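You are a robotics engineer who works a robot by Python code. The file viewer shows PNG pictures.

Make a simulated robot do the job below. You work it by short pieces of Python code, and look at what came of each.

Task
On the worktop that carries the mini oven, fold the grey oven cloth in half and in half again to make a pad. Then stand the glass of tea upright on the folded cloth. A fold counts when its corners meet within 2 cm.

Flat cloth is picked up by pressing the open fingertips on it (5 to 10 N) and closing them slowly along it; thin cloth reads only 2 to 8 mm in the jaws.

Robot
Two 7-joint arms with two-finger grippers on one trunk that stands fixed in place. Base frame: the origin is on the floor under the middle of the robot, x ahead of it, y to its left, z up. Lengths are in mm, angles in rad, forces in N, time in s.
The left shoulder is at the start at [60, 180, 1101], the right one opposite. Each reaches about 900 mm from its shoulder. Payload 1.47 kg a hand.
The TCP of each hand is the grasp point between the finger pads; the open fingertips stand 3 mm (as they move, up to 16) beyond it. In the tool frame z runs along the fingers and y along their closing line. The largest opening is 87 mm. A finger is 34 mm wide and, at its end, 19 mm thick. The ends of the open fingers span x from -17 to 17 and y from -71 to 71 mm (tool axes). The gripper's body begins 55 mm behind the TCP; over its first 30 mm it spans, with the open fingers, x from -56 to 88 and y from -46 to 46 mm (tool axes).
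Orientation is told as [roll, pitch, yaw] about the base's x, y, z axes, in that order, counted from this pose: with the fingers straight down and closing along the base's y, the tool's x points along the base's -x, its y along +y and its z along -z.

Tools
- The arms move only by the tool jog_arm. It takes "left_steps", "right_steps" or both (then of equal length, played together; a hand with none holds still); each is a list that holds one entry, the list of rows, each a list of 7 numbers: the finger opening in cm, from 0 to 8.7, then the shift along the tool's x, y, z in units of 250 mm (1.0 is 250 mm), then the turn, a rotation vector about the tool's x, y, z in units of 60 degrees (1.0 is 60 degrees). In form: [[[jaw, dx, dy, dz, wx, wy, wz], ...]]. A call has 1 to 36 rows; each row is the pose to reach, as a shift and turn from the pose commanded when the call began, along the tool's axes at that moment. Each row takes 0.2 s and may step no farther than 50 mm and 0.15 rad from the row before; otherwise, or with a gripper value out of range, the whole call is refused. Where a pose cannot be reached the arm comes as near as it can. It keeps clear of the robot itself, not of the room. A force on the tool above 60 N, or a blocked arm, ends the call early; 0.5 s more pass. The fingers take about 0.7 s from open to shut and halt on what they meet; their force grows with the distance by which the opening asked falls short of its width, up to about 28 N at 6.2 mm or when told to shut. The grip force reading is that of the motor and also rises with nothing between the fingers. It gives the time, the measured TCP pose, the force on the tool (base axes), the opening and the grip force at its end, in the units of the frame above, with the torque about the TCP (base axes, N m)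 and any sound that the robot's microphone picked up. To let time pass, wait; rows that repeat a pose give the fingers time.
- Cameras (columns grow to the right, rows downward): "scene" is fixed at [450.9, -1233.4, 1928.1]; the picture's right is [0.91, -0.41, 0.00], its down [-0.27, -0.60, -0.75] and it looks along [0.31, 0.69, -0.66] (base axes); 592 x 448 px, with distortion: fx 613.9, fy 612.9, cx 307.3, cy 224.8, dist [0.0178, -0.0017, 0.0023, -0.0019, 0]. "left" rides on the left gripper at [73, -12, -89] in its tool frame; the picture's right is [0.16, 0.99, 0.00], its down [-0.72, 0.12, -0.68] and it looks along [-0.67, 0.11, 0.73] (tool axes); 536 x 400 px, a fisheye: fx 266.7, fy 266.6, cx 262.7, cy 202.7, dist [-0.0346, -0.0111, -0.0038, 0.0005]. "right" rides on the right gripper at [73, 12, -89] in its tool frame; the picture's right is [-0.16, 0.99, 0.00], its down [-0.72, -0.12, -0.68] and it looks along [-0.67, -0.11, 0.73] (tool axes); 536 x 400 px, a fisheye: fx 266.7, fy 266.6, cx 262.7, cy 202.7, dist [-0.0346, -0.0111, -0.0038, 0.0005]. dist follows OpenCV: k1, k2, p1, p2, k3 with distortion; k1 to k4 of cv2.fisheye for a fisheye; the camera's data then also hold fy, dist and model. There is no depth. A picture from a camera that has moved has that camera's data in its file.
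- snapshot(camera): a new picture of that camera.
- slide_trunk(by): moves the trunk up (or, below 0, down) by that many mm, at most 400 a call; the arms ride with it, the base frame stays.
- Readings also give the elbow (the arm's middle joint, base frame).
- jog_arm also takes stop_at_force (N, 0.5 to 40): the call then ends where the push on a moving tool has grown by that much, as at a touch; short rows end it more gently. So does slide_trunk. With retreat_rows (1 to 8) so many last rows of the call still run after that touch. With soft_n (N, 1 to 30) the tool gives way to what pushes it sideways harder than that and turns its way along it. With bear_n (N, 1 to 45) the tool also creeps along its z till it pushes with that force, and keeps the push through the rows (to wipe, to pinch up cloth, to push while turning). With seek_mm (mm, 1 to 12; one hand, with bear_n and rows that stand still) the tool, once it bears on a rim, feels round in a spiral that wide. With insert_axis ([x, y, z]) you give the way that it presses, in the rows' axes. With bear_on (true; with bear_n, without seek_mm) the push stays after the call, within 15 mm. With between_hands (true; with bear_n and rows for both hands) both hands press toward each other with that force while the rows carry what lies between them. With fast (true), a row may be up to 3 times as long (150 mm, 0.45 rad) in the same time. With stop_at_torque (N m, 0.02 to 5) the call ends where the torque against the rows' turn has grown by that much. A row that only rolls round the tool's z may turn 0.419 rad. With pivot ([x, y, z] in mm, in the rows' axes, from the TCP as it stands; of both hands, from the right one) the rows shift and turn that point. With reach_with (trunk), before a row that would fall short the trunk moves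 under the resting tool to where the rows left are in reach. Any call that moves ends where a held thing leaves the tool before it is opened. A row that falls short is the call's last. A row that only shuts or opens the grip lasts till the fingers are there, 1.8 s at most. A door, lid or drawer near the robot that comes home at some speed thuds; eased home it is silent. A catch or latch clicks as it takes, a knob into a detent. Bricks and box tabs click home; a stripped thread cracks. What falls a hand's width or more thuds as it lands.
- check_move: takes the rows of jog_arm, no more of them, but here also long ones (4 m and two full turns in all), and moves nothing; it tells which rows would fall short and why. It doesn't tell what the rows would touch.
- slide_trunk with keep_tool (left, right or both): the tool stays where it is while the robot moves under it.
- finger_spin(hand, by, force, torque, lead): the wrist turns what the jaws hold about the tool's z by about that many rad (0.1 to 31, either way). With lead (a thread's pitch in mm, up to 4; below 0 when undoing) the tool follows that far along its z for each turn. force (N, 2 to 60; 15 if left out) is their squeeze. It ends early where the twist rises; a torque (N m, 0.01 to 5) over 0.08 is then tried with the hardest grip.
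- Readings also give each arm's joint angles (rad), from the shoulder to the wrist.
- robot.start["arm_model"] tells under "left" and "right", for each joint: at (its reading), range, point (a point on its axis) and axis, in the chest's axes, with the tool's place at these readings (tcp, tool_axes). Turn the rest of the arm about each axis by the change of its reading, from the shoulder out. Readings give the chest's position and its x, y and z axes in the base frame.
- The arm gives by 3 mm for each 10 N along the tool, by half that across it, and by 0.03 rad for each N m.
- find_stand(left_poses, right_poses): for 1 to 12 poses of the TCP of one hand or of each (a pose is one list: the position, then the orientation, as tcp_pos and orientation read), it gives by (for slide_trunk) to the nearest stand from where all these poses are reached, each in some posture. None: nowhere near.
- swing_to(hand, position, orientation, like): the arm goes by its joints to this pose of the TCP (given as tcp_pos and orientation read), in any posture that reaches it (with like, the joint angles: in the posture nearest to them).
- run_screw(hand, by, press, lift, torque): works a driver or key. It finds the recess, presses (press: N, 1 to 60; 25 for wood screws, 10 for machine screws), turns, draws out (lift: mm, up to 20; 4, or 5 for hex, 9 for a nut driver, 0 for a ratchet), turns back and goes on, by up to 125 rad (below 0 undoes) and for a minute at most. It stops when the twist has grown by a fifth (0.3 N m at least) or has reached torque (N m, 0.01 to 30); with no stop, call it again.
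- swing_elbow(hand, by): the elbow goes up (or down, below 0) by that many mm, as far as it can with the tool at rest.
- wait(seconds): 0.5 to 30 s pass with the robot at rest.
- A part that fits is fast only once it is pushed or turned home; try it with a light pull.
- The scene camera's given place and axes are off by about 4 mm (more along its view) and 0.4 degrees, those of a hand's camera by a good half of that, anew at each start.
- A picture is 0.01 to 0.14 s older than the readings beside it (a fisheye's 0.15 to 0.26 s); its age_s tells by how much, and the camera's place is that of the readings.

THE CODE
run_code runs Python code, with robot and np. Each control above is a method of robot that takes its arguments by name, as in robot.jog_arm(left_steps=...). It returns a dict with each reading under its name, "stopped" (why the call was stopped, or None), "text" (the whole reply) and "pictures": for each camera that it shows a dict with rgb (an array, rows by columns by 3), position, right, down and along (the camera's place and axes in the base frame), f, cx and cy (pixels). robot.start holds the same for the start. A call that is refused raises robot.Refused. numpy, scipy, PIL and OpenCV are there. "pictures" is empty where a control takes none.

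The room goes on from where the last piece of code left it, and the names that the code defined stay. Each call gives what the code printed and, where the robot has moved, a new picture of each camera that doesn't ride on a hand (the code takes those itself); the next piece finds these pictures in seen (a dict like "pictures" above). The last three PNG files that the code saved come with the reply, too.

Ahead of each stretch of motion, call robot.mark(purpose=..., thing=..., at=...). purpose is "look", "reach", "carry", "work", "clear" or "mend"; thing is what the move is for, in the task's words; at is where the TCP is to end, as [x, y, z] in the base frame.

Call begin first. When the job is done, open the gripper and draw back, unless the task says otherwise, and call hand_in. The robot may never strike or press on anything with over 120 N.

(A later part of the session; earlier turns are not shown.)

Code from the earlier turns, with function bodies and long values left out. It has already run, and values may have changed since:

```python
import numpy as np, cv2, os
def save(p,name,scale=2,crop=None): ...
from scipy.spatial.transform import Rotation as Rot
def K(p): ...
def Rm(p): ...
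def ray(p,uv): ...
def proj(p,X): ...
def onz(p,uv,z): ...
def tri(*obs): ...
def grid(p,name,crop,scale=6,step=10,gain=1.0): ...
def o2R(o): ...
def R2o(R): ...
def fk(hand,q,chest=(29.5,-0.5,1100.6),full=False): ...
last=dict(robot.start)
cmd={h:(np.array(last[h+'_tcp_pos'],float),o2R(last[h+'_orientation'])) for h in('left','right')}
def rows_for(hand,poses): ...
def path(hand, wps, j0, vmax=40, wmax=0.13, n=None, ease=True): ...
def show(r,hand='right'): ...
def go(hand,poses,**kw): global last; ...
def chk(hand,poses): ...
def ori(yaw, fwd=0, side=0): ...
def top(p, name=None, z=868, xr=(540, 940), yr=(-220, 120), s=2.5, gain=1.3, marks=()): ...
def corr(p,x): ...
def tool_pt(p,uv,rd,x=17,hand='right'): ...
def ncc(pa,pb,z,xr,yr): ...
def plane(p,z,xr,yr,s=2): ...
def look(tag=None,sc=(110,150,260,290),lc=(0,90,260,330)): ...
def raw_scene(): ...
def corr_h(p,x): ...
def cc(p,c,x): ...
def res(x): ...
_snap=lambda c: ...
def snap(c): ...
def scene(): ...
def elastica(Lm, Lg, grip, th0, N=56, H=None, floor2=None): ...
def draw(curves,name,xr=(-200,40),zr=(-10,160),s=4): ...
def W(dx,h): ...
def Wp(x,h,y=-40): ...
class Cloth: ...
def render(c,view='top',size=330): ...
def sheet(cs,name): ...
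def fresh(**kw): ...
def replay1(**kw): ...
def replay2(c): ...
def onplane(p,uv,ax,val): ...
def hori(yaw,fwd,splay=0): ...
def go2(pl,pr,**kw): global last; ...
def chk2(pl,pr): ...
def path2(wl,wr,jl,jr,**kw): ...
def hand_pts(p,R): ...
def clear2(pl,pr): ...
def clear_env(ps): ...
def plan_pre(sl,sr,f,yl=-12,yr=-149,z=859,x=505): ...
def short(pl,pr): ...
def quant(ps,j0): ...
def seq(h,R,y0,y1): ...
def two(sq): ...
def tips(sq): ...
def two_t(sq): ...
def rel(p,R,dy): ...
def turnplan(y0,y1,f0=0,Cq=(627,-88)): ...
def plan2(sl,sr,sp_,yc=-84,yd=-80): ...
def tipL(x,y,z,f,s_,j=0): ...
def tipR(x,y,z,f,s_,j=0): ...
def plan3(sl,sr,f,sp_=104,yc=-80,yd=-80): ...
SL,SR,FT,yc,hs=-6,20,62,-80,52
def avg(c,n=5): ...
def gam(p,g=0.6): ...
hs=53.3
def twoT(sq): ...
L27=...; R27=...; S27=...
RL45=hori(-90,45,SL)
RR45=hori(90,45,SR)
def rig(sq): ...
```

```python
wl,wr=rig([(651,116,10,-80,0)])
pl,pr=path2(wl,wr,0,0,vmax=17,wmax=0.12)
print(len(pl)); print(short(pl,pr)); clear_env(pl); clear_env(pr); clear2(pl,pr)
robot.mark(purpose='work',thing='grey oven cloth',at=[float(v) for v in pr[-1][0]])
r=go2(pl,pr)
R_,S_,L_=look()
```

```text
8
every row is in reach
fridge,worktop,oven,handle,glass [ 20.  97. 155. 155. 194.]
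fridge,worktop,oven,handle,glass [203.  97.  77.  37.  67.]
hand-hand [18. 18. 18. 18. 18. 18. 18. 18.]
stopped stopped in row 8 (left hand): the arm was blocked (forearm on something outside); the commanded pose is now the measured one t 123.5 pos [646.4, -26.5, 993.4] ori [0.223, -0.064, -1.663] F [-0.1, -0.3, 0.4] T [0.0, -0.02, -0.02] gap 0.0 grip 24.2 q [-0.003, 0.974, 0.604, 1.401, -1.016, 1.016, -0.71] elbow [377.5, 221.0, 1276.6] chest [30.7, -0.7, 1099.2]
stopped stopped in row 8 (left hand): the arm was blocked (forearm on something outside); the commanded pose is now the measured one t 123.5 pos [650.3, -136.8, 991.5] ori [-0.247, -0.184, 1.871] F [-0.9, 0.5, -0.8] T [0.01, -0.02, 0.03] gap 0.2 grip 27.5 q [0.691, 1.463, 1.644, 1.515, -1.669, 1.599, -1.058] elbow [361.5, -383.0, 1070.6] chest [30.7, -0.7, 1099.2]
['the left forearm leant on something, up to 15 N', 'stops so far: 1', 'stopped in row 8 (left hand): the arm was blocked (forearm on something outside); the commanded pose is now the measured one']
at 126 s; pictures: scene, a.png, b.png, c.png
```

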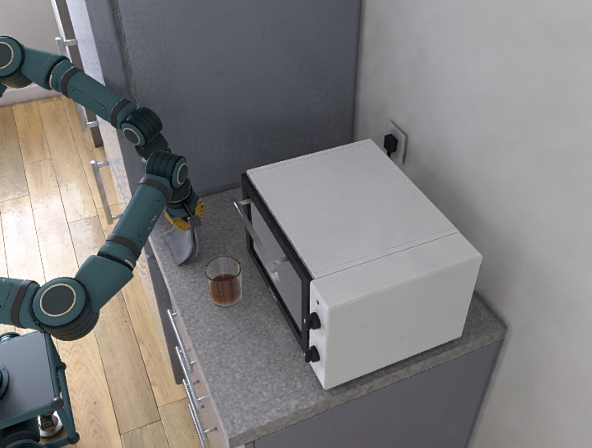

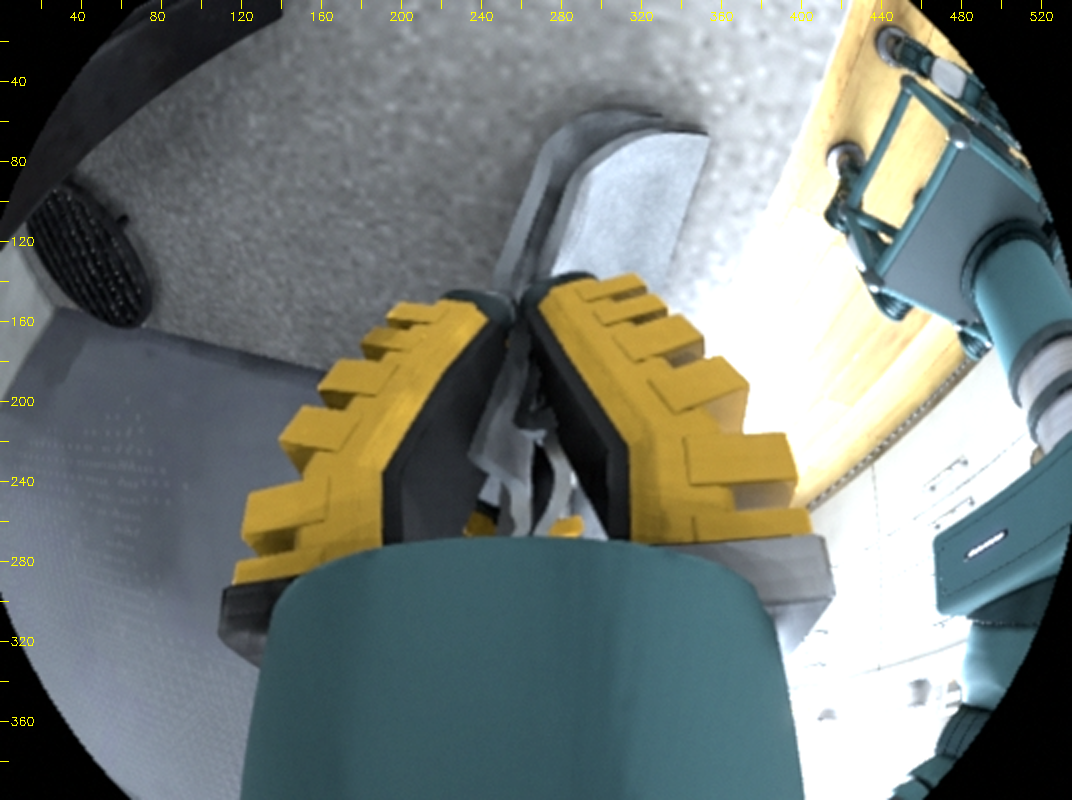

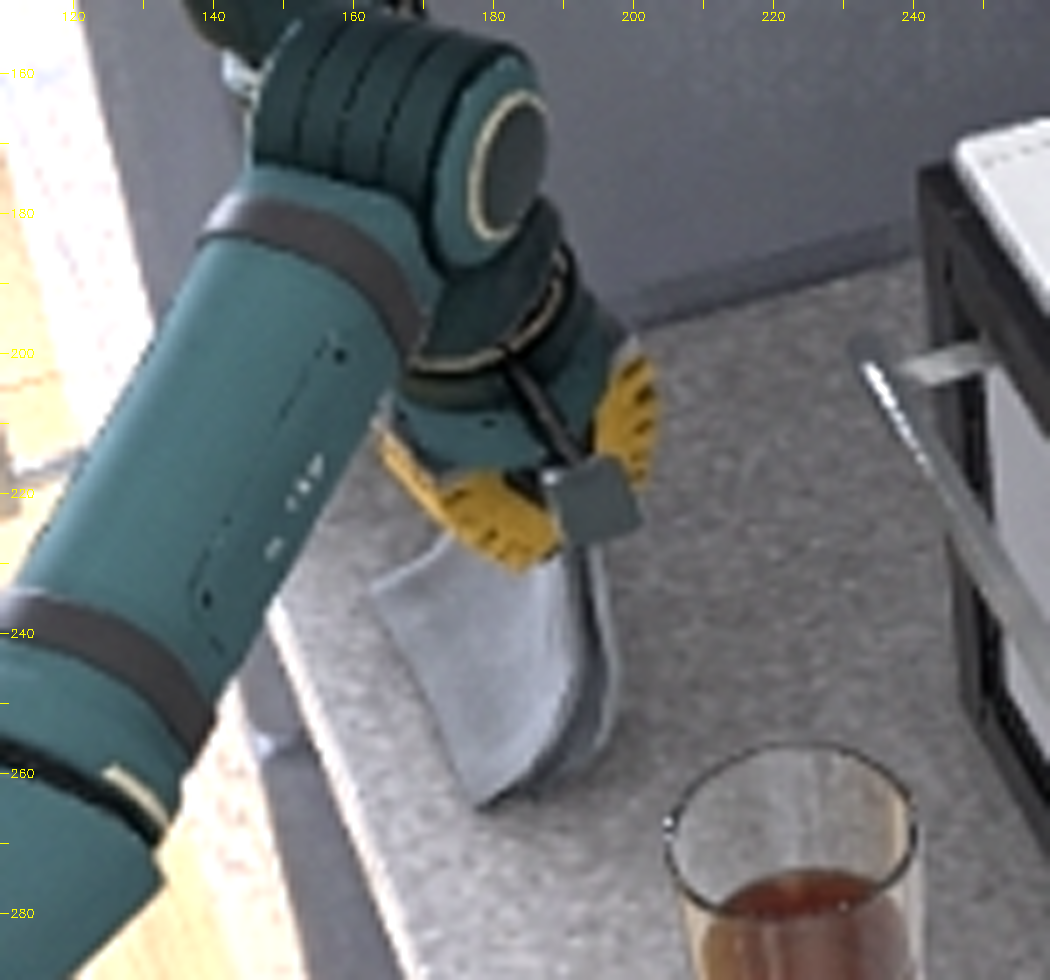

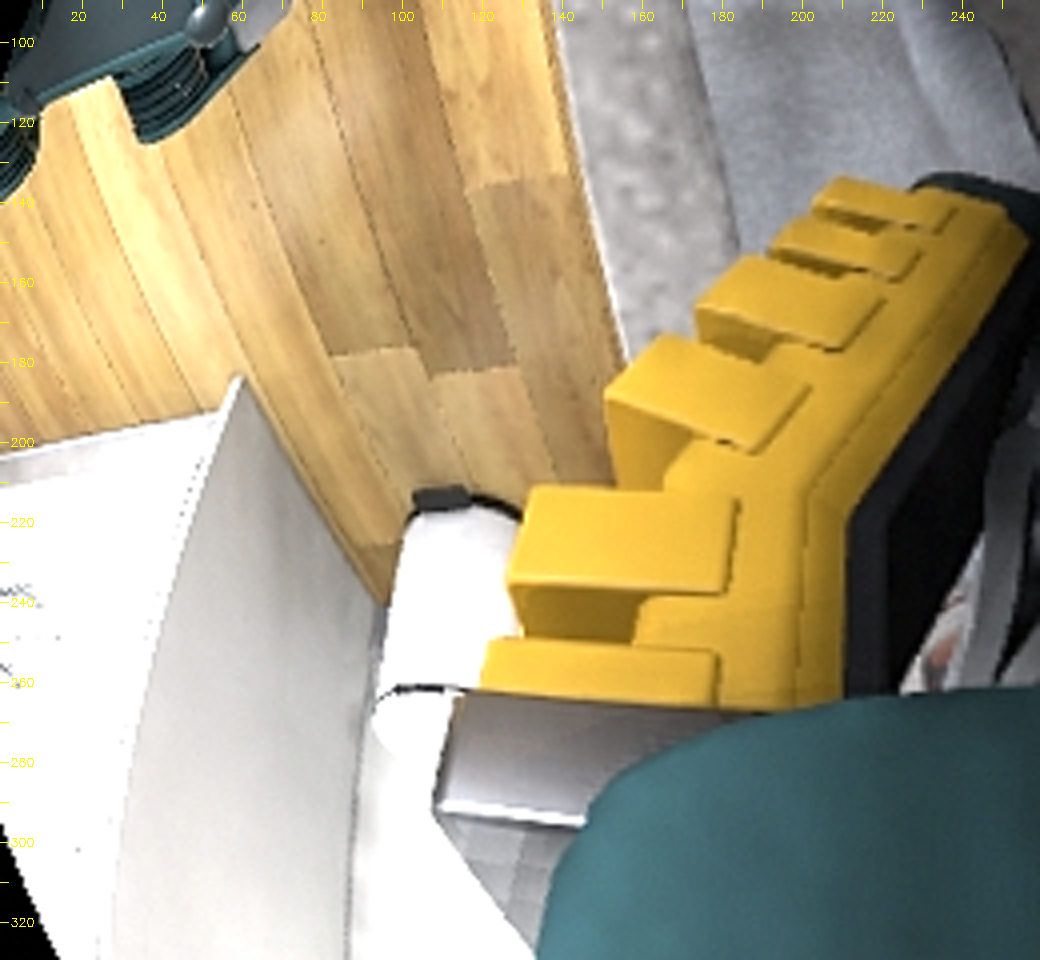

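```python
print(last['text'])
print('outer',onz(R_,(330,57.5),865),'inner',onz(R_,(353.5,66.5),866))
print('scene inner',onz(S_,(177.7,264.8),866),'crease',onz(S_,(162.5,234.5),868))
grid(S_,'a.png',(40,0,240,200),5,10,gain=1.5)
grid(R_,'b.png',(230,30,380,160),7,10,gain=1.2)
grid(L_,'c.png',(0,0,536,400),2,20,gain=1.2)
```

```text
t: 123.5
left_tcp_pos: [646.4, -26.5, 993.4]
left_orientation: [0.223, -0.064, -1.663]
left_force: [-0.1, -0.3, 0.4]
left_torque: [0.0, -0.02, -0.02]
left_finger_gap: 0.0
left_gripper_force: 24.2
left_joint angles: [-0.003, 0.974, 0.604, 1.401, -1.016, 1.016, -0.71]
left_elbow: [377.5, 221.0, 1276.6]
right_tcp_pos: [650.3, -136.8, 991.5]
right_orientation: [-0.247, -0.184, 1.871]
right_force: [-0.9, 0.5, -0.8]
right_torque: [0.01, -0.02, 0.03]
right_finger_gap: 0.2
right_gripper_force: 27.5
right_joint angles: [0.691, 1.463, 1.644, 1.515, -1.669, 1.599, -1.058]
right_elbow: [361.5, -383.0, 1070.6]
left joints allow a turn about the tool's z of: [2.269, -4.887]
right joints allow a turn about the tool's z of: [4.189, -1.92]
the left forearm leant on something, up to 15 N
trunk travel left (down, up): [-98.0, 132.0]
chest position: [30.7, -0.7, 1099.2]
chest axes: [[1.0, 0.0, 0.0001], [0.0, 1.0, 0.0001], [-0.0001, -0.0001, 1.0]]
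stops so far: 1
stopped in row 8 (left hand): the arm was blocked (forearm on something outside); the commanded pose is now the measured one
outer [ 623.7596 -147.9166  865.    ] inner [ 604.6091 -146.4189  866.    ]
scene inner [ 605.2583 -146.2739  866.    ] crease [599.1838 -26.001  868.    ]
at 126 s; pictures: a.png, b.png, c.png
```

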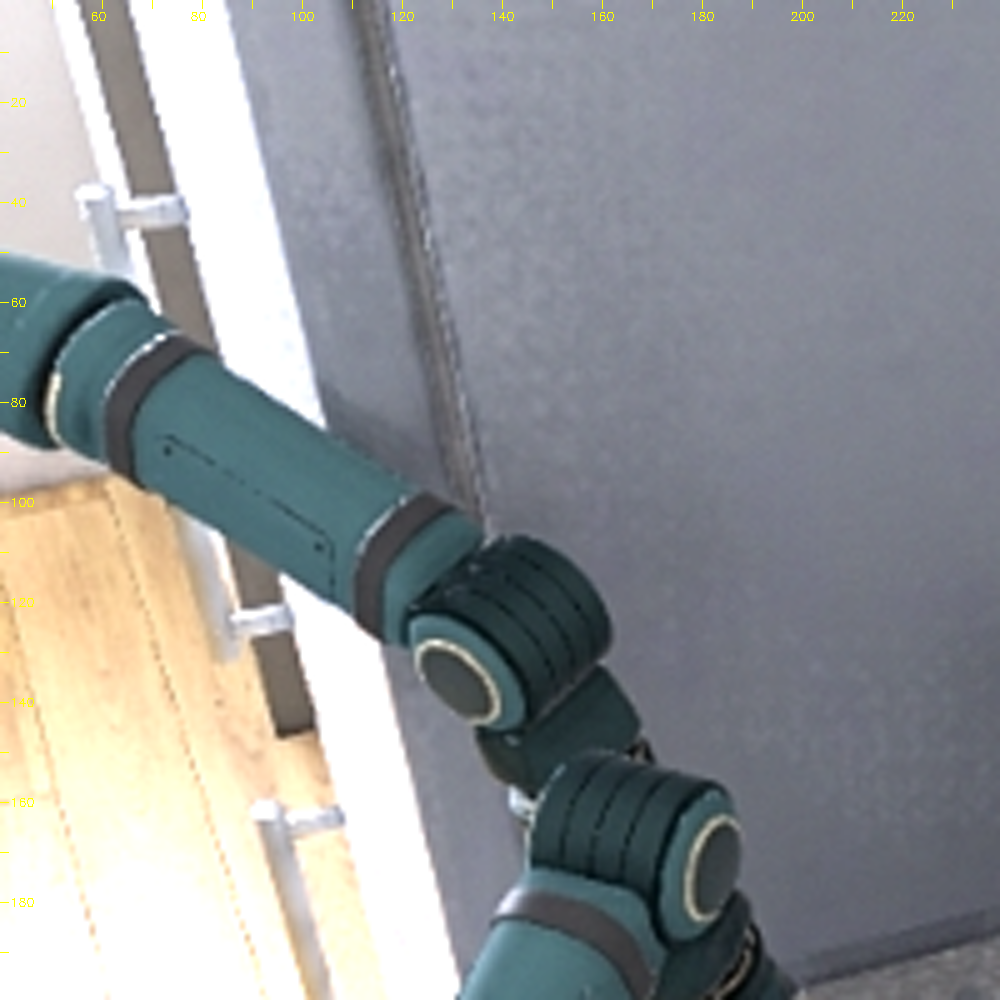

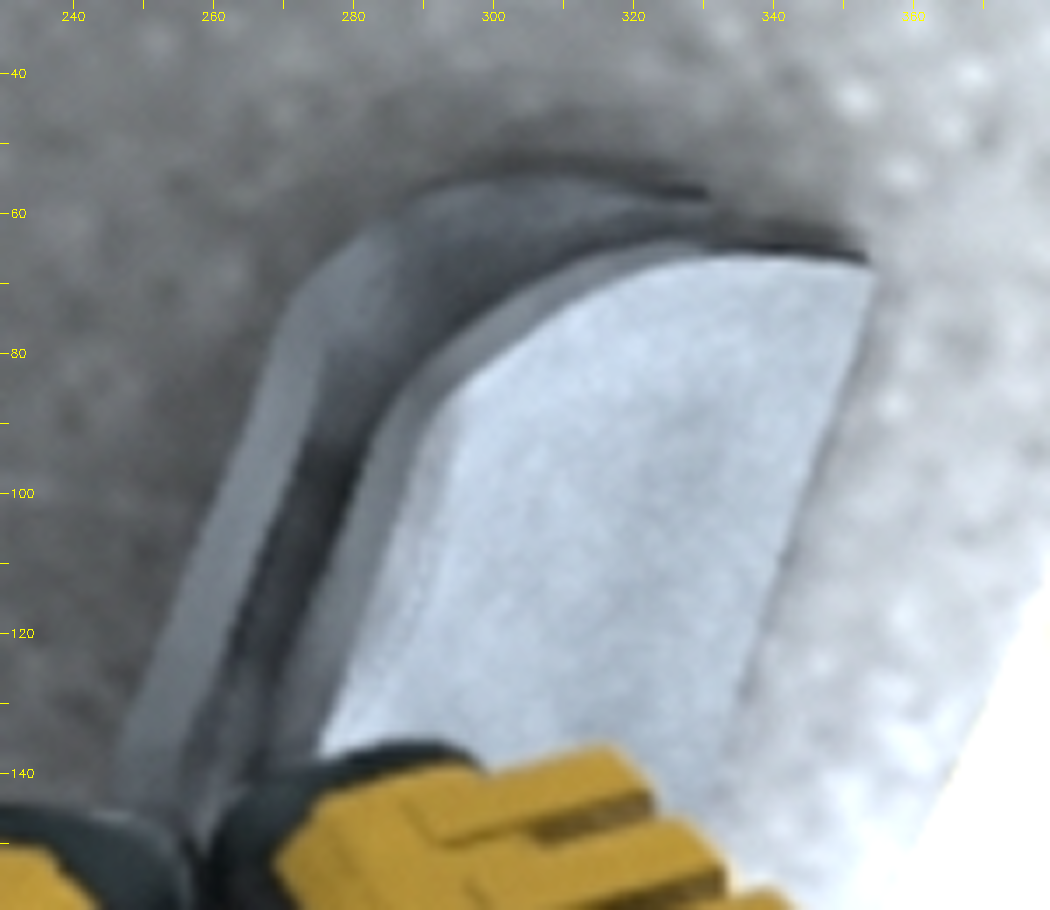

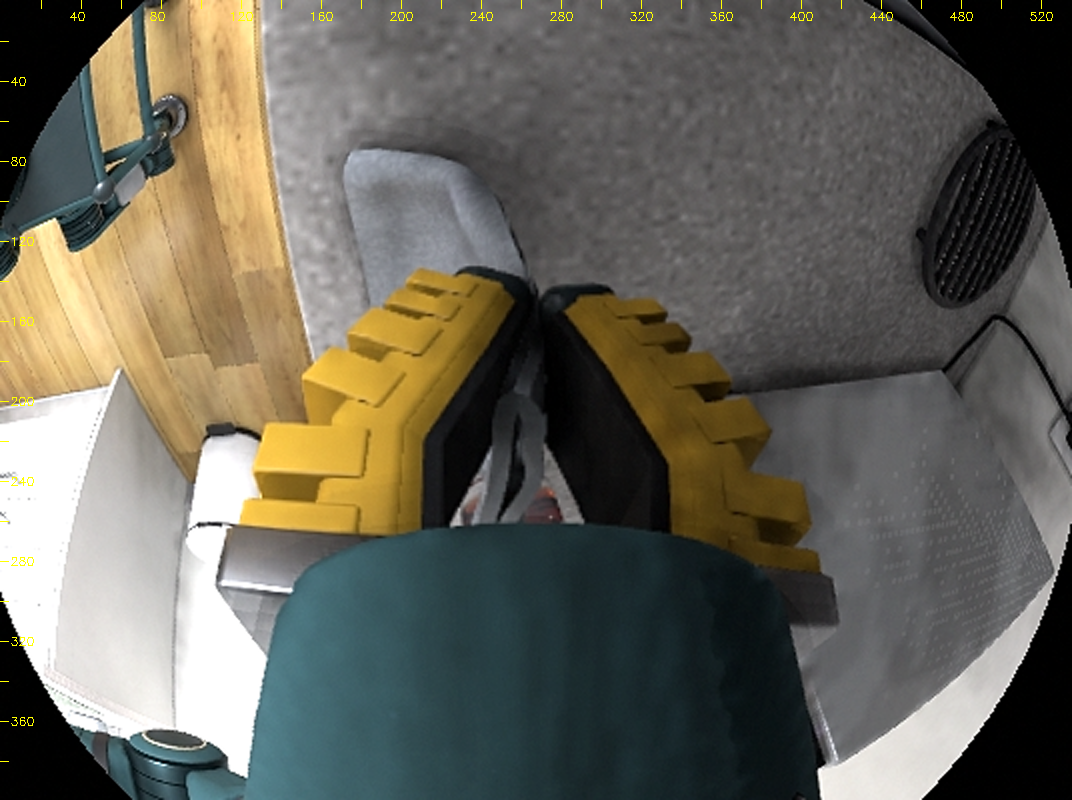

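```python
for uv in [(91,10),(97,45),(104,85),(118,150),(128,190)]:
    print(uv,onplane(S_,uv,1,111).round())
P,Rm,pts=fk('left',last['left_joint angles'],full=True); print(pts.round())
out=[(330.5,57),(318,56),(306,55.8),(295,57.5),(286,62.5),(275,72),(270,84),(263.5,102),(257,120),(251,137)]
inn=[(353.3,66.5),(340,65.4),(328,65.2),(315,68),(302,75),(290,84.5),(284.5,95),(279,112),(274.5,128),(271.5,139)]
from PIL import Image, ImageDraw
grid(S_,'a.png',(155,215,215,275),16,5,gain=1.4)
im=Image.open('a.png'); d=ImageDraw.Draw(im)
for yy,col in ((-147,'red'),(-152,'cyan')):
  for nm,c in (('out',out),('inn',inn)):
    q=np.array([onplane(R_,uv,1,yy) for uv in c]); print(yy,nm,q[:,[0,2]].round().tolist(),np.linalg.norm(np.diff(q,axis=0),axis=1).sum().round(1))
    for p in q:
        u,v=proj(S_,p); u=(u-155+.5)*16; v=(v-215+.5)*16; d.ellipse([u-3,v-3,u+3,v+3],fill=col)
im.save('a.png')
grid(R_,'b.png',(215,130,315,280),7,10,gain=1.6)
print(R_['position'])
```

```text
(91, 10) [ 567.  111. 1407.]
(97, 45) [ 562.  111. 1330.]
(104, 85) [ 556.  111. 1234.]
(118, 150) [ 552.  111. 1056.]
(128, 190) [553. 111. 930.]
[[  60.  122.  945.]
 [  59.  179. 1101.]
 [ 150.  200. 1158.]
 [ 378.  220. 1276.]
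 [ 469.  154. 1261.]
 [ 605.  -12. 1182.]
 [ 620.  -18. 1114.]]
Traceback (most recent call last):
  File "code74", line 11, in <module>
    q=np.array([onplane(R_,uv,1,yy) for uv in c]); print(yy,nm,q[:,[0,2]].round().tolist(),np.linalg.norm(np.diff(q,axis=0),axis=1).sum().round(1))
                ~~~~~~~^^^^^^^^^^^^
  File "code34", line 6, in onplane
    o,v_=ray(p,uv); return (o+v_*(val-o[ax])/v_[ax]).round(1)
         ~~~^^^^^^
  File "code2", line 18, in ray
    v=Rm(p).T@v
      ~~^^^
TypeError: 'numpy.ndarray' object is not callable
at 126 s; pictures: a.png
```

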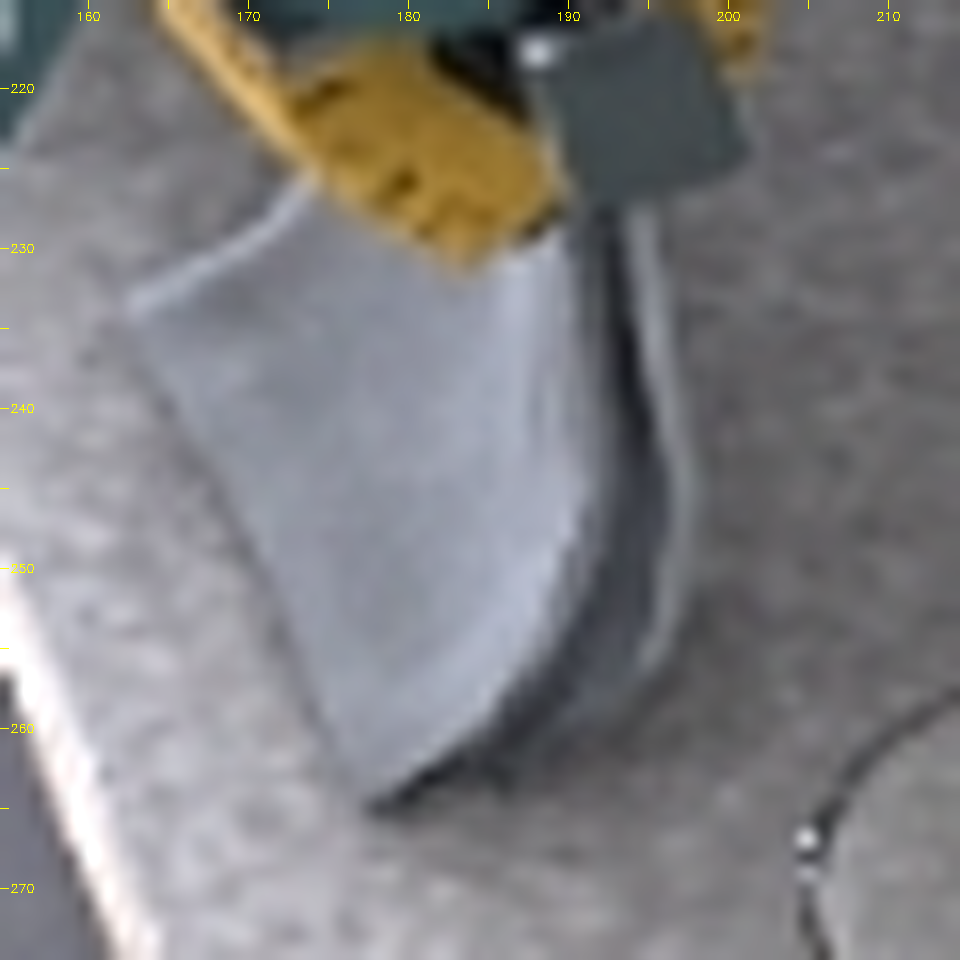

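```python
def Rm(p): return np.array([p['right'],p['down'],p['along']],float)
print(onz(S_,(177.7,264.8),866))
grid(S_,'a.png',(155,215,215,275),16,5,gain=1.4)
im_=Image.open('a.png'); d_=ImageDraw.Draw(im_)
for yy,col in ((-147,'red'),(-152,'cyan')):
  for nm,c_ in (('out',out),('inn',inn)):
    q_=np.array([onplane(R_,uv,1,yy) for uv in c_]); print(yy,nm,q_[:,[0,2]].round().tolist(),np.linalg.norm(np.diff(q_,axis=0),axis=1).sum().round(1))
    for p_ in q_:
        u_,v_=np.ravel(proj(S_,p_)); u_=(u_-155+.5)*16; v_=(v_-215+.5)*16; d_.ellipse([u_-3,v_-3,u_+3,v_+3],fill=col)
im_.save('a.png')
grid(R_,'b.png',(215,130,315,280),7,10,gain=1.6)
print(R_['position'])
```

```text
[ 605.2583 -146.2739  866.    ]
-147 out [[623.0, 862.0], [633.0, 866.0], [642.0, 871.0], [649.0, 879.0], [654.0, 891.0], [659.0, 908.0], [659.0, 924.0], [659.0, 944.0], [658.0, 960.0], [658.0, 973.0]] 127.1
-147 inn [[605.0, 868.0], [616.0, 873.0], [625.0, 879.0], [634.0, 889.0], [642.0, 905.0], [648.0, 920.0], [649.0, 933.0], [649.0, 950.0], [649.0, 963.0], [649.0, 971.0]] 121.8
-152 out [[624.0, 874.0], [634.0, 878.0], [642.0, 883.0], [649.0, 890.0], [653.0, 901.0], [658.0, 918.0], [658.0, 933.0], [658.0, 951.0], [658.0, 966.0], [657.0, 978.0]] 119.4
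-152 inn [[607.0, 879.0], [618.0, 884.0], [626.0, 890.0], [635.0, 900.0], [642.0, 914.0], [647.0, 929.0], [649.0, 941.0], [649.0, 957.0], [649.0, 969.0], [649.0, 977.0]] 114.2
[ 642.7722 -228.9128 1058.9303]
at 126 s; pictures: a.png, b.png
```

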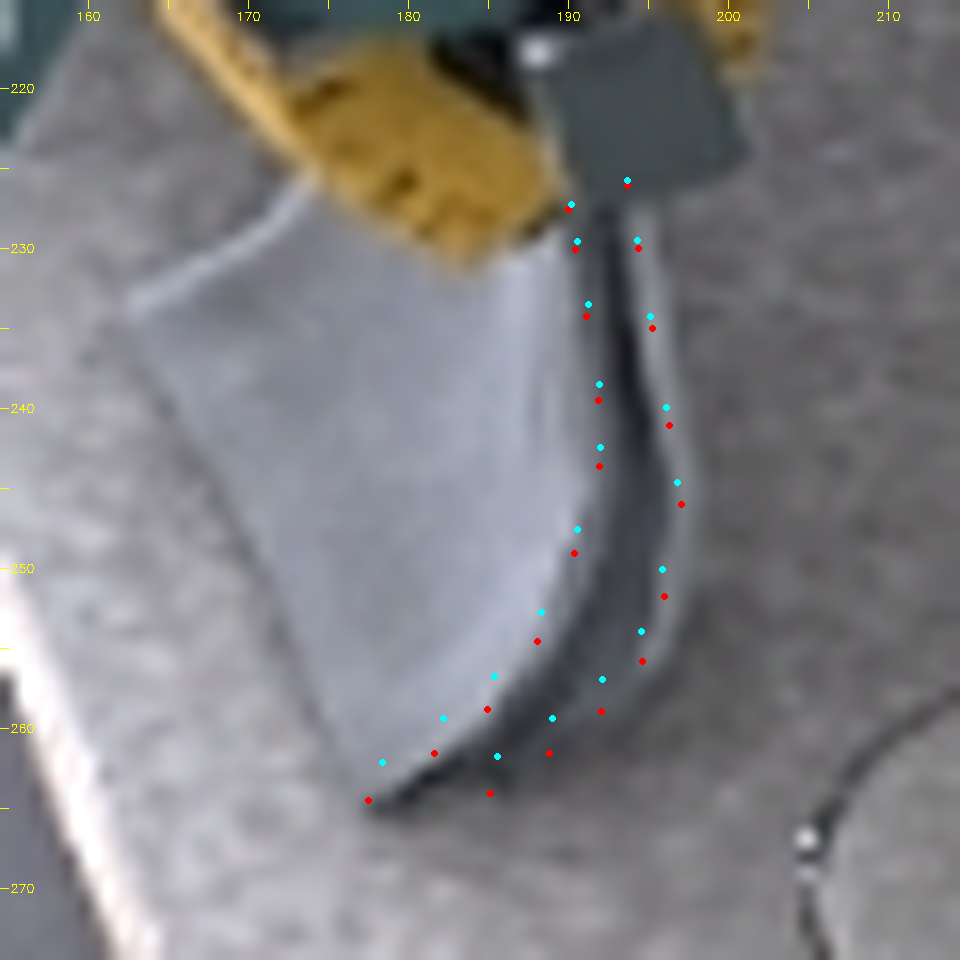

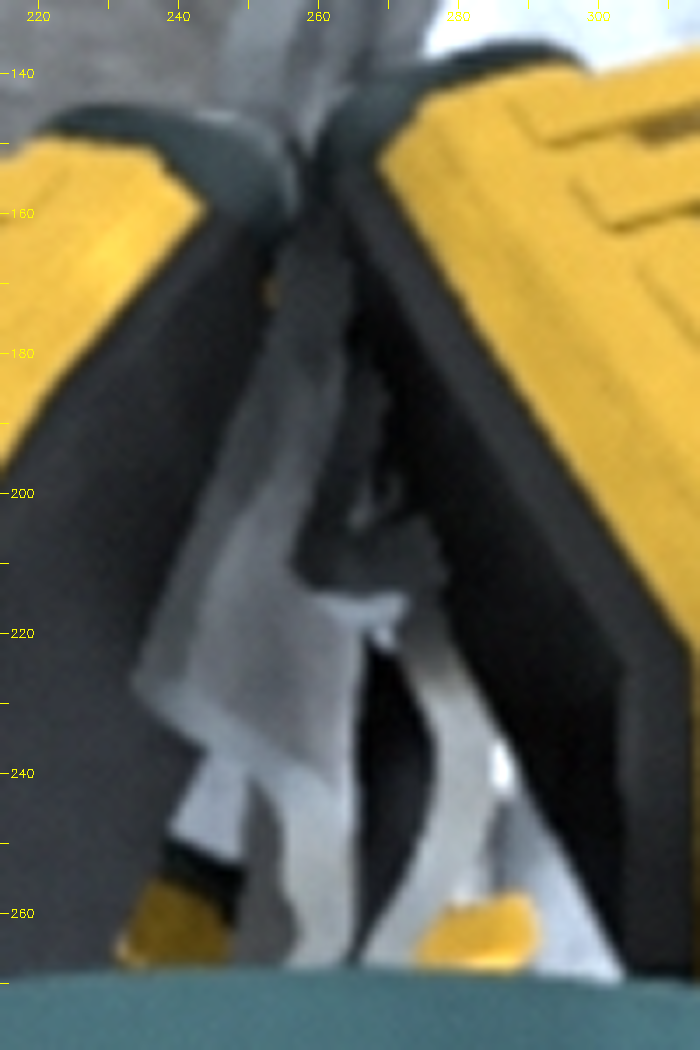

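```python
from scipy.optimize import minimize
import time
class Two:
    def __init__(s,Lb=40,mt=0.5,mc=1.0,g=9,t=4.5,L=(134,134),n=16):
        s.EI=Lb**3; s.mt=mt; s.mc=mc; s.g=g; s.t=t; s.n=n; s.l=np.array(L,float)[:,None]/n; s.k=150.
        s.th=np.zeros((2,n)); s.X=None
    def nodes(s,th,pose):
        x,h,f=pose; f=np.radians(f); nr=np.array([np.cos(f),np.sin(f)])
        root=np.array([x,h])+np.array([[.5],[-.5]])*s.g*nr   # 0 outer,1 inner
        seg=np.stack([np.sin(th),-np.cos(th)],-1)*s.l[:,:,None]
        return np.concatenate([root[:,None],root[:,None]+np.cumsum(seg,1)],1)
    def contacts(s,X):
        Y=X.reshape(-1,2); m=s.n+1; N=len(Y); rows=[]
        def add(W,nv,pen,mu): rows.append((W,nv,pen,mu))
        # table top (centre line rests at 0)
        for i in np.where((Y[:,1]<0)&(Y[:,0]>569)&(Y[:,1]>-3))[0]:
            W=np.zeros(N);W[i]=1; add(W,np.array([0,1.]),-Y[i,1],s.mt)
        def near(p,a):
            A=X[a,:-1];D=X[a,1:]-A; u=np.clip(((p[:,None]-A)*D).sum(-1)/(D*D).sum(-1),0,1); V=p[:,None]-(A+u[...,None]*D); d=np.linalg.norm(V,axis=-1); j=d.argmin(1); i=np.arange(len(p))
            return j,u[i,j],V[i,j],d[i,j]
        for a in (0,1):
            j,u,V,d=near(np.array([[571.5,-2.5]]),a)
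            if d[0]<2.5+.0:
                W=np.zeros(N);W[a*m+j[0]]=1-u[0];W[a*m+j[0]+1]=u[0]; add(W,-V[0]/d[0],2.5-d[0],s.mt)
            j,u,V,d=near(X[a],1-a)
            for i in np.where(d<s.t)[0]:
                W=np.zeros(N);W[a*m+i]=1;W[(1-a)*m+j[i]]-=1-u[i];W[(1-a)*m+j[i]+1]-=u[i]; add(W,V[i]/d[i],s.t-d[i],s.mc)
        if not rows: return np.zeros((0,N)),np.zeros((0,2)),np.zeros(0),np.zeros(0)
        return [np.array(z) for z in zip(*rows)]
    def step(s,pose,its=2):
        if s.X is None: s.X=s.nodes(s.th,pose)
        X0=s.X.reshape(-1,2); Wf,nf,pf,mf=s.contacts(s.X)
        wt=np.ones((2,s.n+1))*s.l; wt[:,-1]*=.5
        f=np.radians(pose[2])
        for it in range(its):
            tf=np.stack([-nf[:,1],nf[:,0]],1); Ff=mf*s.k*pf
            def E(z):
                th=z.reshape(2,-1); X=s.nodes(th,pose); Y=X.reshape(-1,2)
                dth=np.diff(np.c_[[f,f],th],axis=1); kk=s.EI/s.l*np.r_[2,np.ones(s.n-1)]
                e=.5*(kk*dth**2).sum()+(wt*X[...,1]).sum(); gm=kk*dth; gt=gm.copy(); gt[:,:-1]-=gm[:,1:]
                G=np.zeros_like(Y); G[:,1]+=wt.ravel()
                W,nv,pen,mu=s.contacts(X); e+=.5*s.k*(pen**2).sum(); G-=W.T@(nv*(s.k*pen)[:,None])
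                sl=((Wf@(Y-X0))*tf).sum(1); rt=np.sqrt(sl**2+.02**2); e+=(Ff*rt).sum(); G+=Wf.T@(tf*(Ff*sl/rt)[:,None])
                e+=.05*((Y-X0)**2).sum(); G+=.1*(Y-X0)
                Gc=np.cumsum(G.reshape(2,-1,2)[:,::-1],1)[:,::-1][:,1:]
                gt+=(Gc[...,0]*np.cos(th)+Gc[...,1]*np.sin(th))*s.l
                return e/1e3,gt.ravel()/1e3
            r=minimize(E,s.th.ravel(),jac=True,method='BFGS',options=dict(maxiter=70,gtol=2e-3)); s.th=r.x.reshape(2,-1)
            if it<its-1: Wf,nf,pf,mf=s.contacts(s.nodes(s.th,pose))
        s.X=s.nodes(s.th,pose); s.pose=np.array(pose,float)
    def to(s,*poses,ds=1.5):
        for p in poses:
            a=s.pose.copy(); p=np.array(p,float); k=int(np.ceil(np.abs(p-a).max()/ds))
            for i in range(1,k+1): s.step(a+(p-a)*i/k,its=1)
            print(p,'tips',s.X[:,-1].round(1).tolist(),'off',round(s.X[0,-1,0]-s.X[1,-1,0],1))
t0=time.time()
m0=Two(); m0.th[:]=np.radians(20)
for _ in range(25): m0.step((600,142,45),its=1)
print(m0.X[:,-1],time.time()-t0)
m0.to((610,128,45),(640,118,45),(662,106,45),(651,113,12)); print(time.time()-t0)
print(m0.X[:,::2].round().tolist())
```

```text
[[624.0734  14.8049]
 [617.7095   8.441 ]] 0.17043662071228027
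[610. 128.  45.] tips [[645.3, 3.2], [627.1, -0.8]] off 18.2
[640. 118.  45.] tips [[660.4, -0.6], [627.0, -0.5]] off 33.4
[662. 106.  45.] tips [[660.3, -0.6], [626.9, -0.4]] off 33.4
[651. 113.  12.] tips [[660.0, -0.7], [626.5, -0.6]] off 33.5
3.3663980960845947
[[[655.0, 114.0], [661.0, 98.0], [669.0, 83.0], [678.0, 69.0], [685.0, 54.0], [688.0, 38.0], [684.0, 21.0], [674.0, 9.0], [660.0, -1.0]], [[647.0, 112.0], [651.0, 96.0], [657.0, 80.0], [662.0, 64.0], [665.0, 48.0], [663.0, 31.0], [655.0, 17.0], [642.0, 6.0], [627.0, -1.0]]]
at 126 s; pictures: none, as the robot has not moved
```

```python
import copy, io, contextlib
def run(m,*poses):
    o=[]
    for p in poses:
        with contextlib.redirect_stdout(io.StringIO()): m.to(p,ds=1.5)
        o.append(round(m.X[0,-1,0]-m.X[1,-1,0],1))
    return o
def hang(pose,**kw):
    m=Two(**kw); m.k=400.
    for _ in range(80): m.step(pose,its=1)
    return m
def fin(m,f=48):
    x=m.X[:,-1,0].mean()+34
    return run(m,(x+28,68,30),(x+14,45,40),(x,27,f))
t0=time.time()
for kw in (dict(Lb=28,mt=.5,mc=1.),dict(Lb=36,mt=.5,mc=1.),dict(Lb=30,mt=.8,mc=1.)):
    print(kw)
    m=hang((612,142,10),**kw); a=run(m,(620,133,10),(640,124,12),(658,110,18),(672,90,25)); print(' touchdown',a,fin(m),m.X[:,-1,0].round())
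    m=hang((545,142,20),**kw); a=run(m,(545,85,20),(600,82,25),(645,80,32),(680,78,36)); print(' edge',a,fin(m),m.X[:,-1,0].round())
    print(time.time()-t0)
```

```text
{'Lb': 28, 'mt': 0.5, 'mc': 1.0}
 touchdown [np.float64(11.9), np.float64(11.9), np.float64(12.0), np.float64(12.9)] [np.float64(13.0), np.float64(13.0), np.float64(13.0)] [624. 611.]
 edge [np.float64(8.5), np.float64(36.4), np.float64(33.0), np.float64(27.3)] [np.float64(16.3), np.float64(8.2), np.float64(8.2)] [636. 628.]
11.912539958953857
{'Lb': 36, 'mt': 0.5, 'mc': 1.0}
 touchdown [np.float64(12.7), np.float64(12.8), np.float64(12.8), np.float64(13.7)] [np.float64(13.8), np.float64(13.8), np.float64(13.9)] [627. 613.]
 edge [np.float64(8.5), np.float64(57.3), np.float64(95.0), np.float64(67.1)] [np.float64(46.2), np.float64(36.4), np.float64(33.8)] [635. 602.]
27.486220359802246
{'Lb': 30, 'mt': 0.8, 'mc': 1.0}
 touchdown [np.float64(12.2), np.float64(12.2), np.float64(12.3), np.float64(13.1)] [np.float64(13.2), np.float64(13.3), np.float64(13.3)] [625. 611.]
 edge [np.float64(8.5), np.float64(6.2), np.float64(12.0), np.float64(12.3)] [np.float64(12.4), np.float64(12.5), np.float64(12.5)] [605. 592.]
45.097376585006714
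at 126 s; pictures: none, as the robot has not moved
```

```python
def now(**kw):
    m=Two(**kw); m.k=400.
    for a,c_ in ((0,out),(1,inn)):
        q_=np.array([onplane(R_,uv,1,-148 if a==0 else -146.3) for uv in c_])[::-1][:,[0,2]]
        s_=np.r_[0,np.cumsum(np.linalg.norm(np.diff(q_,axis=0),axis=1))]; an=np.arctan2(np.diff(q_[:,0]),-np.diff(q_[:,1]))
        m.th[a]=np.interp((np.arange(m.n)+.5)/m.n*m.l[a,0]*m.n,(s_[1:]+s_[:-1])/2+(m.l[a,0]*m.n-s_[-1]),an)
    for _ in range(5): m.step((653,113,13),its=1)
    return m
t0=time.time()
for kw in (dict(Lb=28,L=(131,131)),dict(Lb=36,L=(131,131)),dict(Lb=30,mt=.8,L=(130,132))):
    m=now(**kw); print(kw,m.X[:,-1].round(1).tolist())
    for nm,sq in (('full',[(625,128,10),(602,137,7),(606,131,9),(628,123,15),(648,109,22),(662,90,27)]),('part',[(630,125,12),(612,129,9),(630,122,16),(648,109,22),(662,90,27)])):
        m2=copy.deepcopy(m); a=run(m2,*sq); print(' ',nm,np.array(a),np.array(fin(m2)),m2.X[:,-1,0].round())
print(time.time()-t0)
```

```text
{'Lb': 28, 'L': (131, 131)} [[622.4, -0.1], [603.8, -0.1]]
  full [18.5  9.  14.7 14.6 14.6 15.2] [15.3 15.4 15.4] [611. 595.]
  part [18.5 18.5 18.5 18.5 18.8] [19.1 19.1 19.2] [622. 602.]
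{'Lb': 36, 'L': (131, 131)} [[622.4, -0.1], [603.8, -0.1]]
  full [18.6  9.  14.8 15.7 15.6 16. ] [16.3 16.4 16.5] [613. 596.]
  part [18.6 18.6 18.6 18.6 18.7] [19.2 19.3 19.3] [621. 602.]
{'Lb': 30, 'mt': 0.8, 'L': (130, 132)} [[622.4, -0.1], [603.8, -0.1]]
  full [18.6  9.1 12.6 19.4 20.6 21.7] [22.1 22.2 22.2] [620. 598.]
  part [18.6 18.6 18.6 21.  22.2] [22.5 22.6 22.6] [622. 599.]
49.99723792076111
at 126 s; pictures: none, as the robot has not moved
```

```python
def contacts2(s,X):
    Y=X.reshape(-1,2); m=s.n+1; N=len(Y)
    if not hasattr(s,'Ws'):
        I=np.eye(N); s.Ws=np.array([I[a*m+i]*(1-u)+I[a*m+i+1]*u for a in (0,1) for i in range(s.n) for u in (1/3,2/3,1)]); s.I=I
    Q=s.Ws@Y; r=4.; dq=np.stack([(567+r)-Q[:,0],Q[:,1]+r],1); mp=np.maximum(dq,0); dn=np.linalg.norm(mp,axis=1); sd=dn+np.minimum(dq.max(1),0)-r
    nv=np.where(dn[:,None]>0,mp/np.maximum(dn,1e-9)[:,None],np.eye(2)[dq.argmax(1)])*np.array([-1,1]); k=sd<0
    Ws=[s.Ws[k]];Ns=[nv[k]];Ps=[-sd[k]];Ms=[np.full(k.sum(),s.mt)]
    for a in (0,1):
        b=1-a; A=X[b,:-1];D=X[b,1:]-A;p=X[a]; ur=((p[:,None]-A)*D).sum(-1)/(D*D).sum(-1); u=np.clip(ur,0,1); V=p[:,None]-(A+u[...,None]*D); d=np.linalg.norm(V,axis=-1)
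        d[np.abs(np.arange(m)[:,None]-np.arange(s.n)[None])>4]=1e3
        j=d.argmin(1); i=np.arange(m); u=u[i,j];V=V[i,j];d=d[i,j]
        sg=np.sign(D[j,0]*V[:,1]-D[j,1]*V[:,0])*(1 if a==0 else -1); sg[(j==s.n-1)&(u>=1)]=1
        k=d*sg<s.t
        Ws.append(s.I[a*m+i[k]]-s.I[b*m+j[k]]*(1-u[k])[:,None]-s.I[b*m+j[k]+1]*u[k][:,None]); Ns.append((V*(sg/np.maximum(d,1e-9))[:,None])[k]); Ps.append((s.t-d*sg)[k]); Ms.append(np.full(k.sum(),s.mc))
    return np.concatenate(Ws),np.concatenate(Ns),np.concatenate(Ps),np.concatenate(Ms)
Two.contacts=contacts2
SC={'back-tilt':((605,141,-15),[(612,133,-15),(630,128,-12),(648,115,0),(664,92,20)]),
    'drag':((595,141,8),[(600,133,8),(625,128,12),(648,112,22),(664,92,27)]),
    'edge':((548,141,15),[(548,95,15),(590,92,15),(635,88,22),(668,84,30)])}
t0=time.time()
for kw in (dict(Lb=30,mt=.5,L=(131,131)),dict(Lb=33,mt=.7,L=(130,132))):
    print(kw)
    for nm,(p0,sq) in SC.items():
        m=hang(p0,**kw); a=run(m,*sq); print(' ',nm,np.array(a),np.array(fin(m)),m.X[:,-1,0].round())
print(time.time()-t0)
```

```text
{'Lb': 30, 'mt': 0.5, 'L': (131, 131)}
  back-tilt [8.7 4.9 7.7 9.4] [ 9.9 10.1 10.1] [613. 603.]
  drag [ 8.9 17.4 17.4 17.4] [18.  18.1 18.1] [619. 601.]
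  edge [ 8.7  5.6 10.2 11.1] [11.3 11.3 11.4] [602. 591.]
{'Lb': 33, 'mt': 0.7, 'L': (130, 132)}
  back-tilt [ 8.6  7.4  7.8 11.3] [11.9 12.1 12.1] [615. 603.]
  drag [ 9.  28.3 28.2 28.1] [28.3 28.3 28.3] [625. 597.]
  edge [ 8.8  6.3 11.8 13.1] [13.4 13.4 13.5] [600. 587.]
56.99618077278137
at 126 s; pictures: none, as the robot has not moved
```

```python
for uv in [(77,42),(97,123),(108,163)]: print('handle foot',onplane(S_,uv,0,556).round())
def clear_env(ps):
    o_=[]
    for p,R,j in ps:
        q=hand_pts(p,R)
        box=lambda lo,hi: np.linalg.norm(np.maximum(np.maximum(np.array(lo)-q,q-np.array(hi)),0),axis=1).min()
        gl=np.hypot(np.maximum(np.hypot(q[:,0]-679,q[:,1]+288)-41,0),np.maximum(q[:,2]-953,0)).min()
        o_.append([box([552,110,0],[1300,800,2000]),box([569,-630,0],[1200,88,862]),box([772,-620,860],[1100,-177,1120]),box([728,-480,1078],[775,-212,1102]),gl])
    print('fridge,worktop,oven,handle,glass',np.min(o_,0).round(),'max wrist x',max((p-189*R[:,2])[0] for p,R,j in ps).round())
def forearm():
    pts_=fk('left',last['left_joint angles'],chest=last.get('chest_position',(30,-.5,1100)) if False else (30,-.5,1100),full=True)[2]
    s_=np.linspace(0,1,40)[:,None]; q=pts_[4]+(pts_[5]-pts_[4])*np.r_[s_,-s_*.4]
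    print('forearm-door gap',(np.linalg.norm(np.maximum(np.array([556,111])-q[:,:2],0),axis=1).min()-40).round())
forearm()
wl,wr=rig([(628,130,13,-80,0),(595,142,10,-80,0),(560,143,7,-80,0),(540,136,6,-80,0)])
pl,pr=path2(wl,wr,0,0,vmax=17,wmax=0.12)
print(len(pl)); print(short(pl,pr)); clear_env(pl); clear_env(pr); clear2(pl,pr)
```

```text
handle foot [ 556.  736. 1074.]
handle foot [556. 814. 732.]
handle foot [556. 780. 577.]
forearm-door gap -0.0
10
every row is in reach
fridge,worktop,oven,handle,glass [ 20. 121. 161. 159. 200.] max wrist x 603.0
fridge,worktop,oven,handle,glass [203. 118.  81.  42.  87.] max wrist x 613.0
hand-hand [16. 16. 17. 17. 17. 18. 18. 18. 18. 18.]
at 129 s; pictures: scene
```

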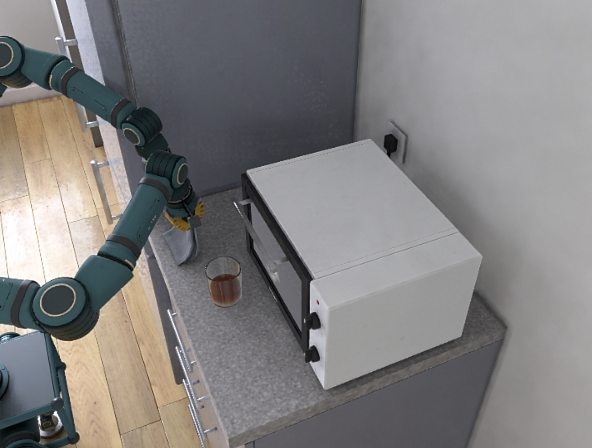

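```python
robot.mark(purpose='mend',thing='grey oven cloth',at=[float(v) for v in pr[-1][0]])
r=go2(pl,pr); forearm()
R_,S_,L_=look(sc=(90,150,240,290),lc=(100,0,360,240))
```

```text
stopped None t 132.2 pos [539.4, -25.1, 1015.6] ori [0.11, -0.066, -1.65] F [-0.2, -0.7, 0.2] T [0.03, 0.0, -0.04] gap 0.0 grip 25.0 q [0.024, 0.782, 0.649, 1.74, -0.911, 1.011, -0.569] elbow [337.6, 248.9, 1327.9] chest [29.4, 0.3, 1100.2]
stopped None t 132.2 pos [538.8, -137.4, 1014.0] ori [-0.142, -0.221, 1.845] F [-0.1, 0.8, 0.5] T [0.01, -0.01, -0.01] gap 0.2 grip 27.2 q [0.848, 1.37, 1.669, 1.88, -1.47, 1.648, -0.805] elbow [326.3, -435.6, 1086.4] chest [29.4, 0.3, 1100.2]
['stops so far: 1']
forearm-door gap 53.0
at 134 s; pictures: scene, a.png, b.png, c.png
```

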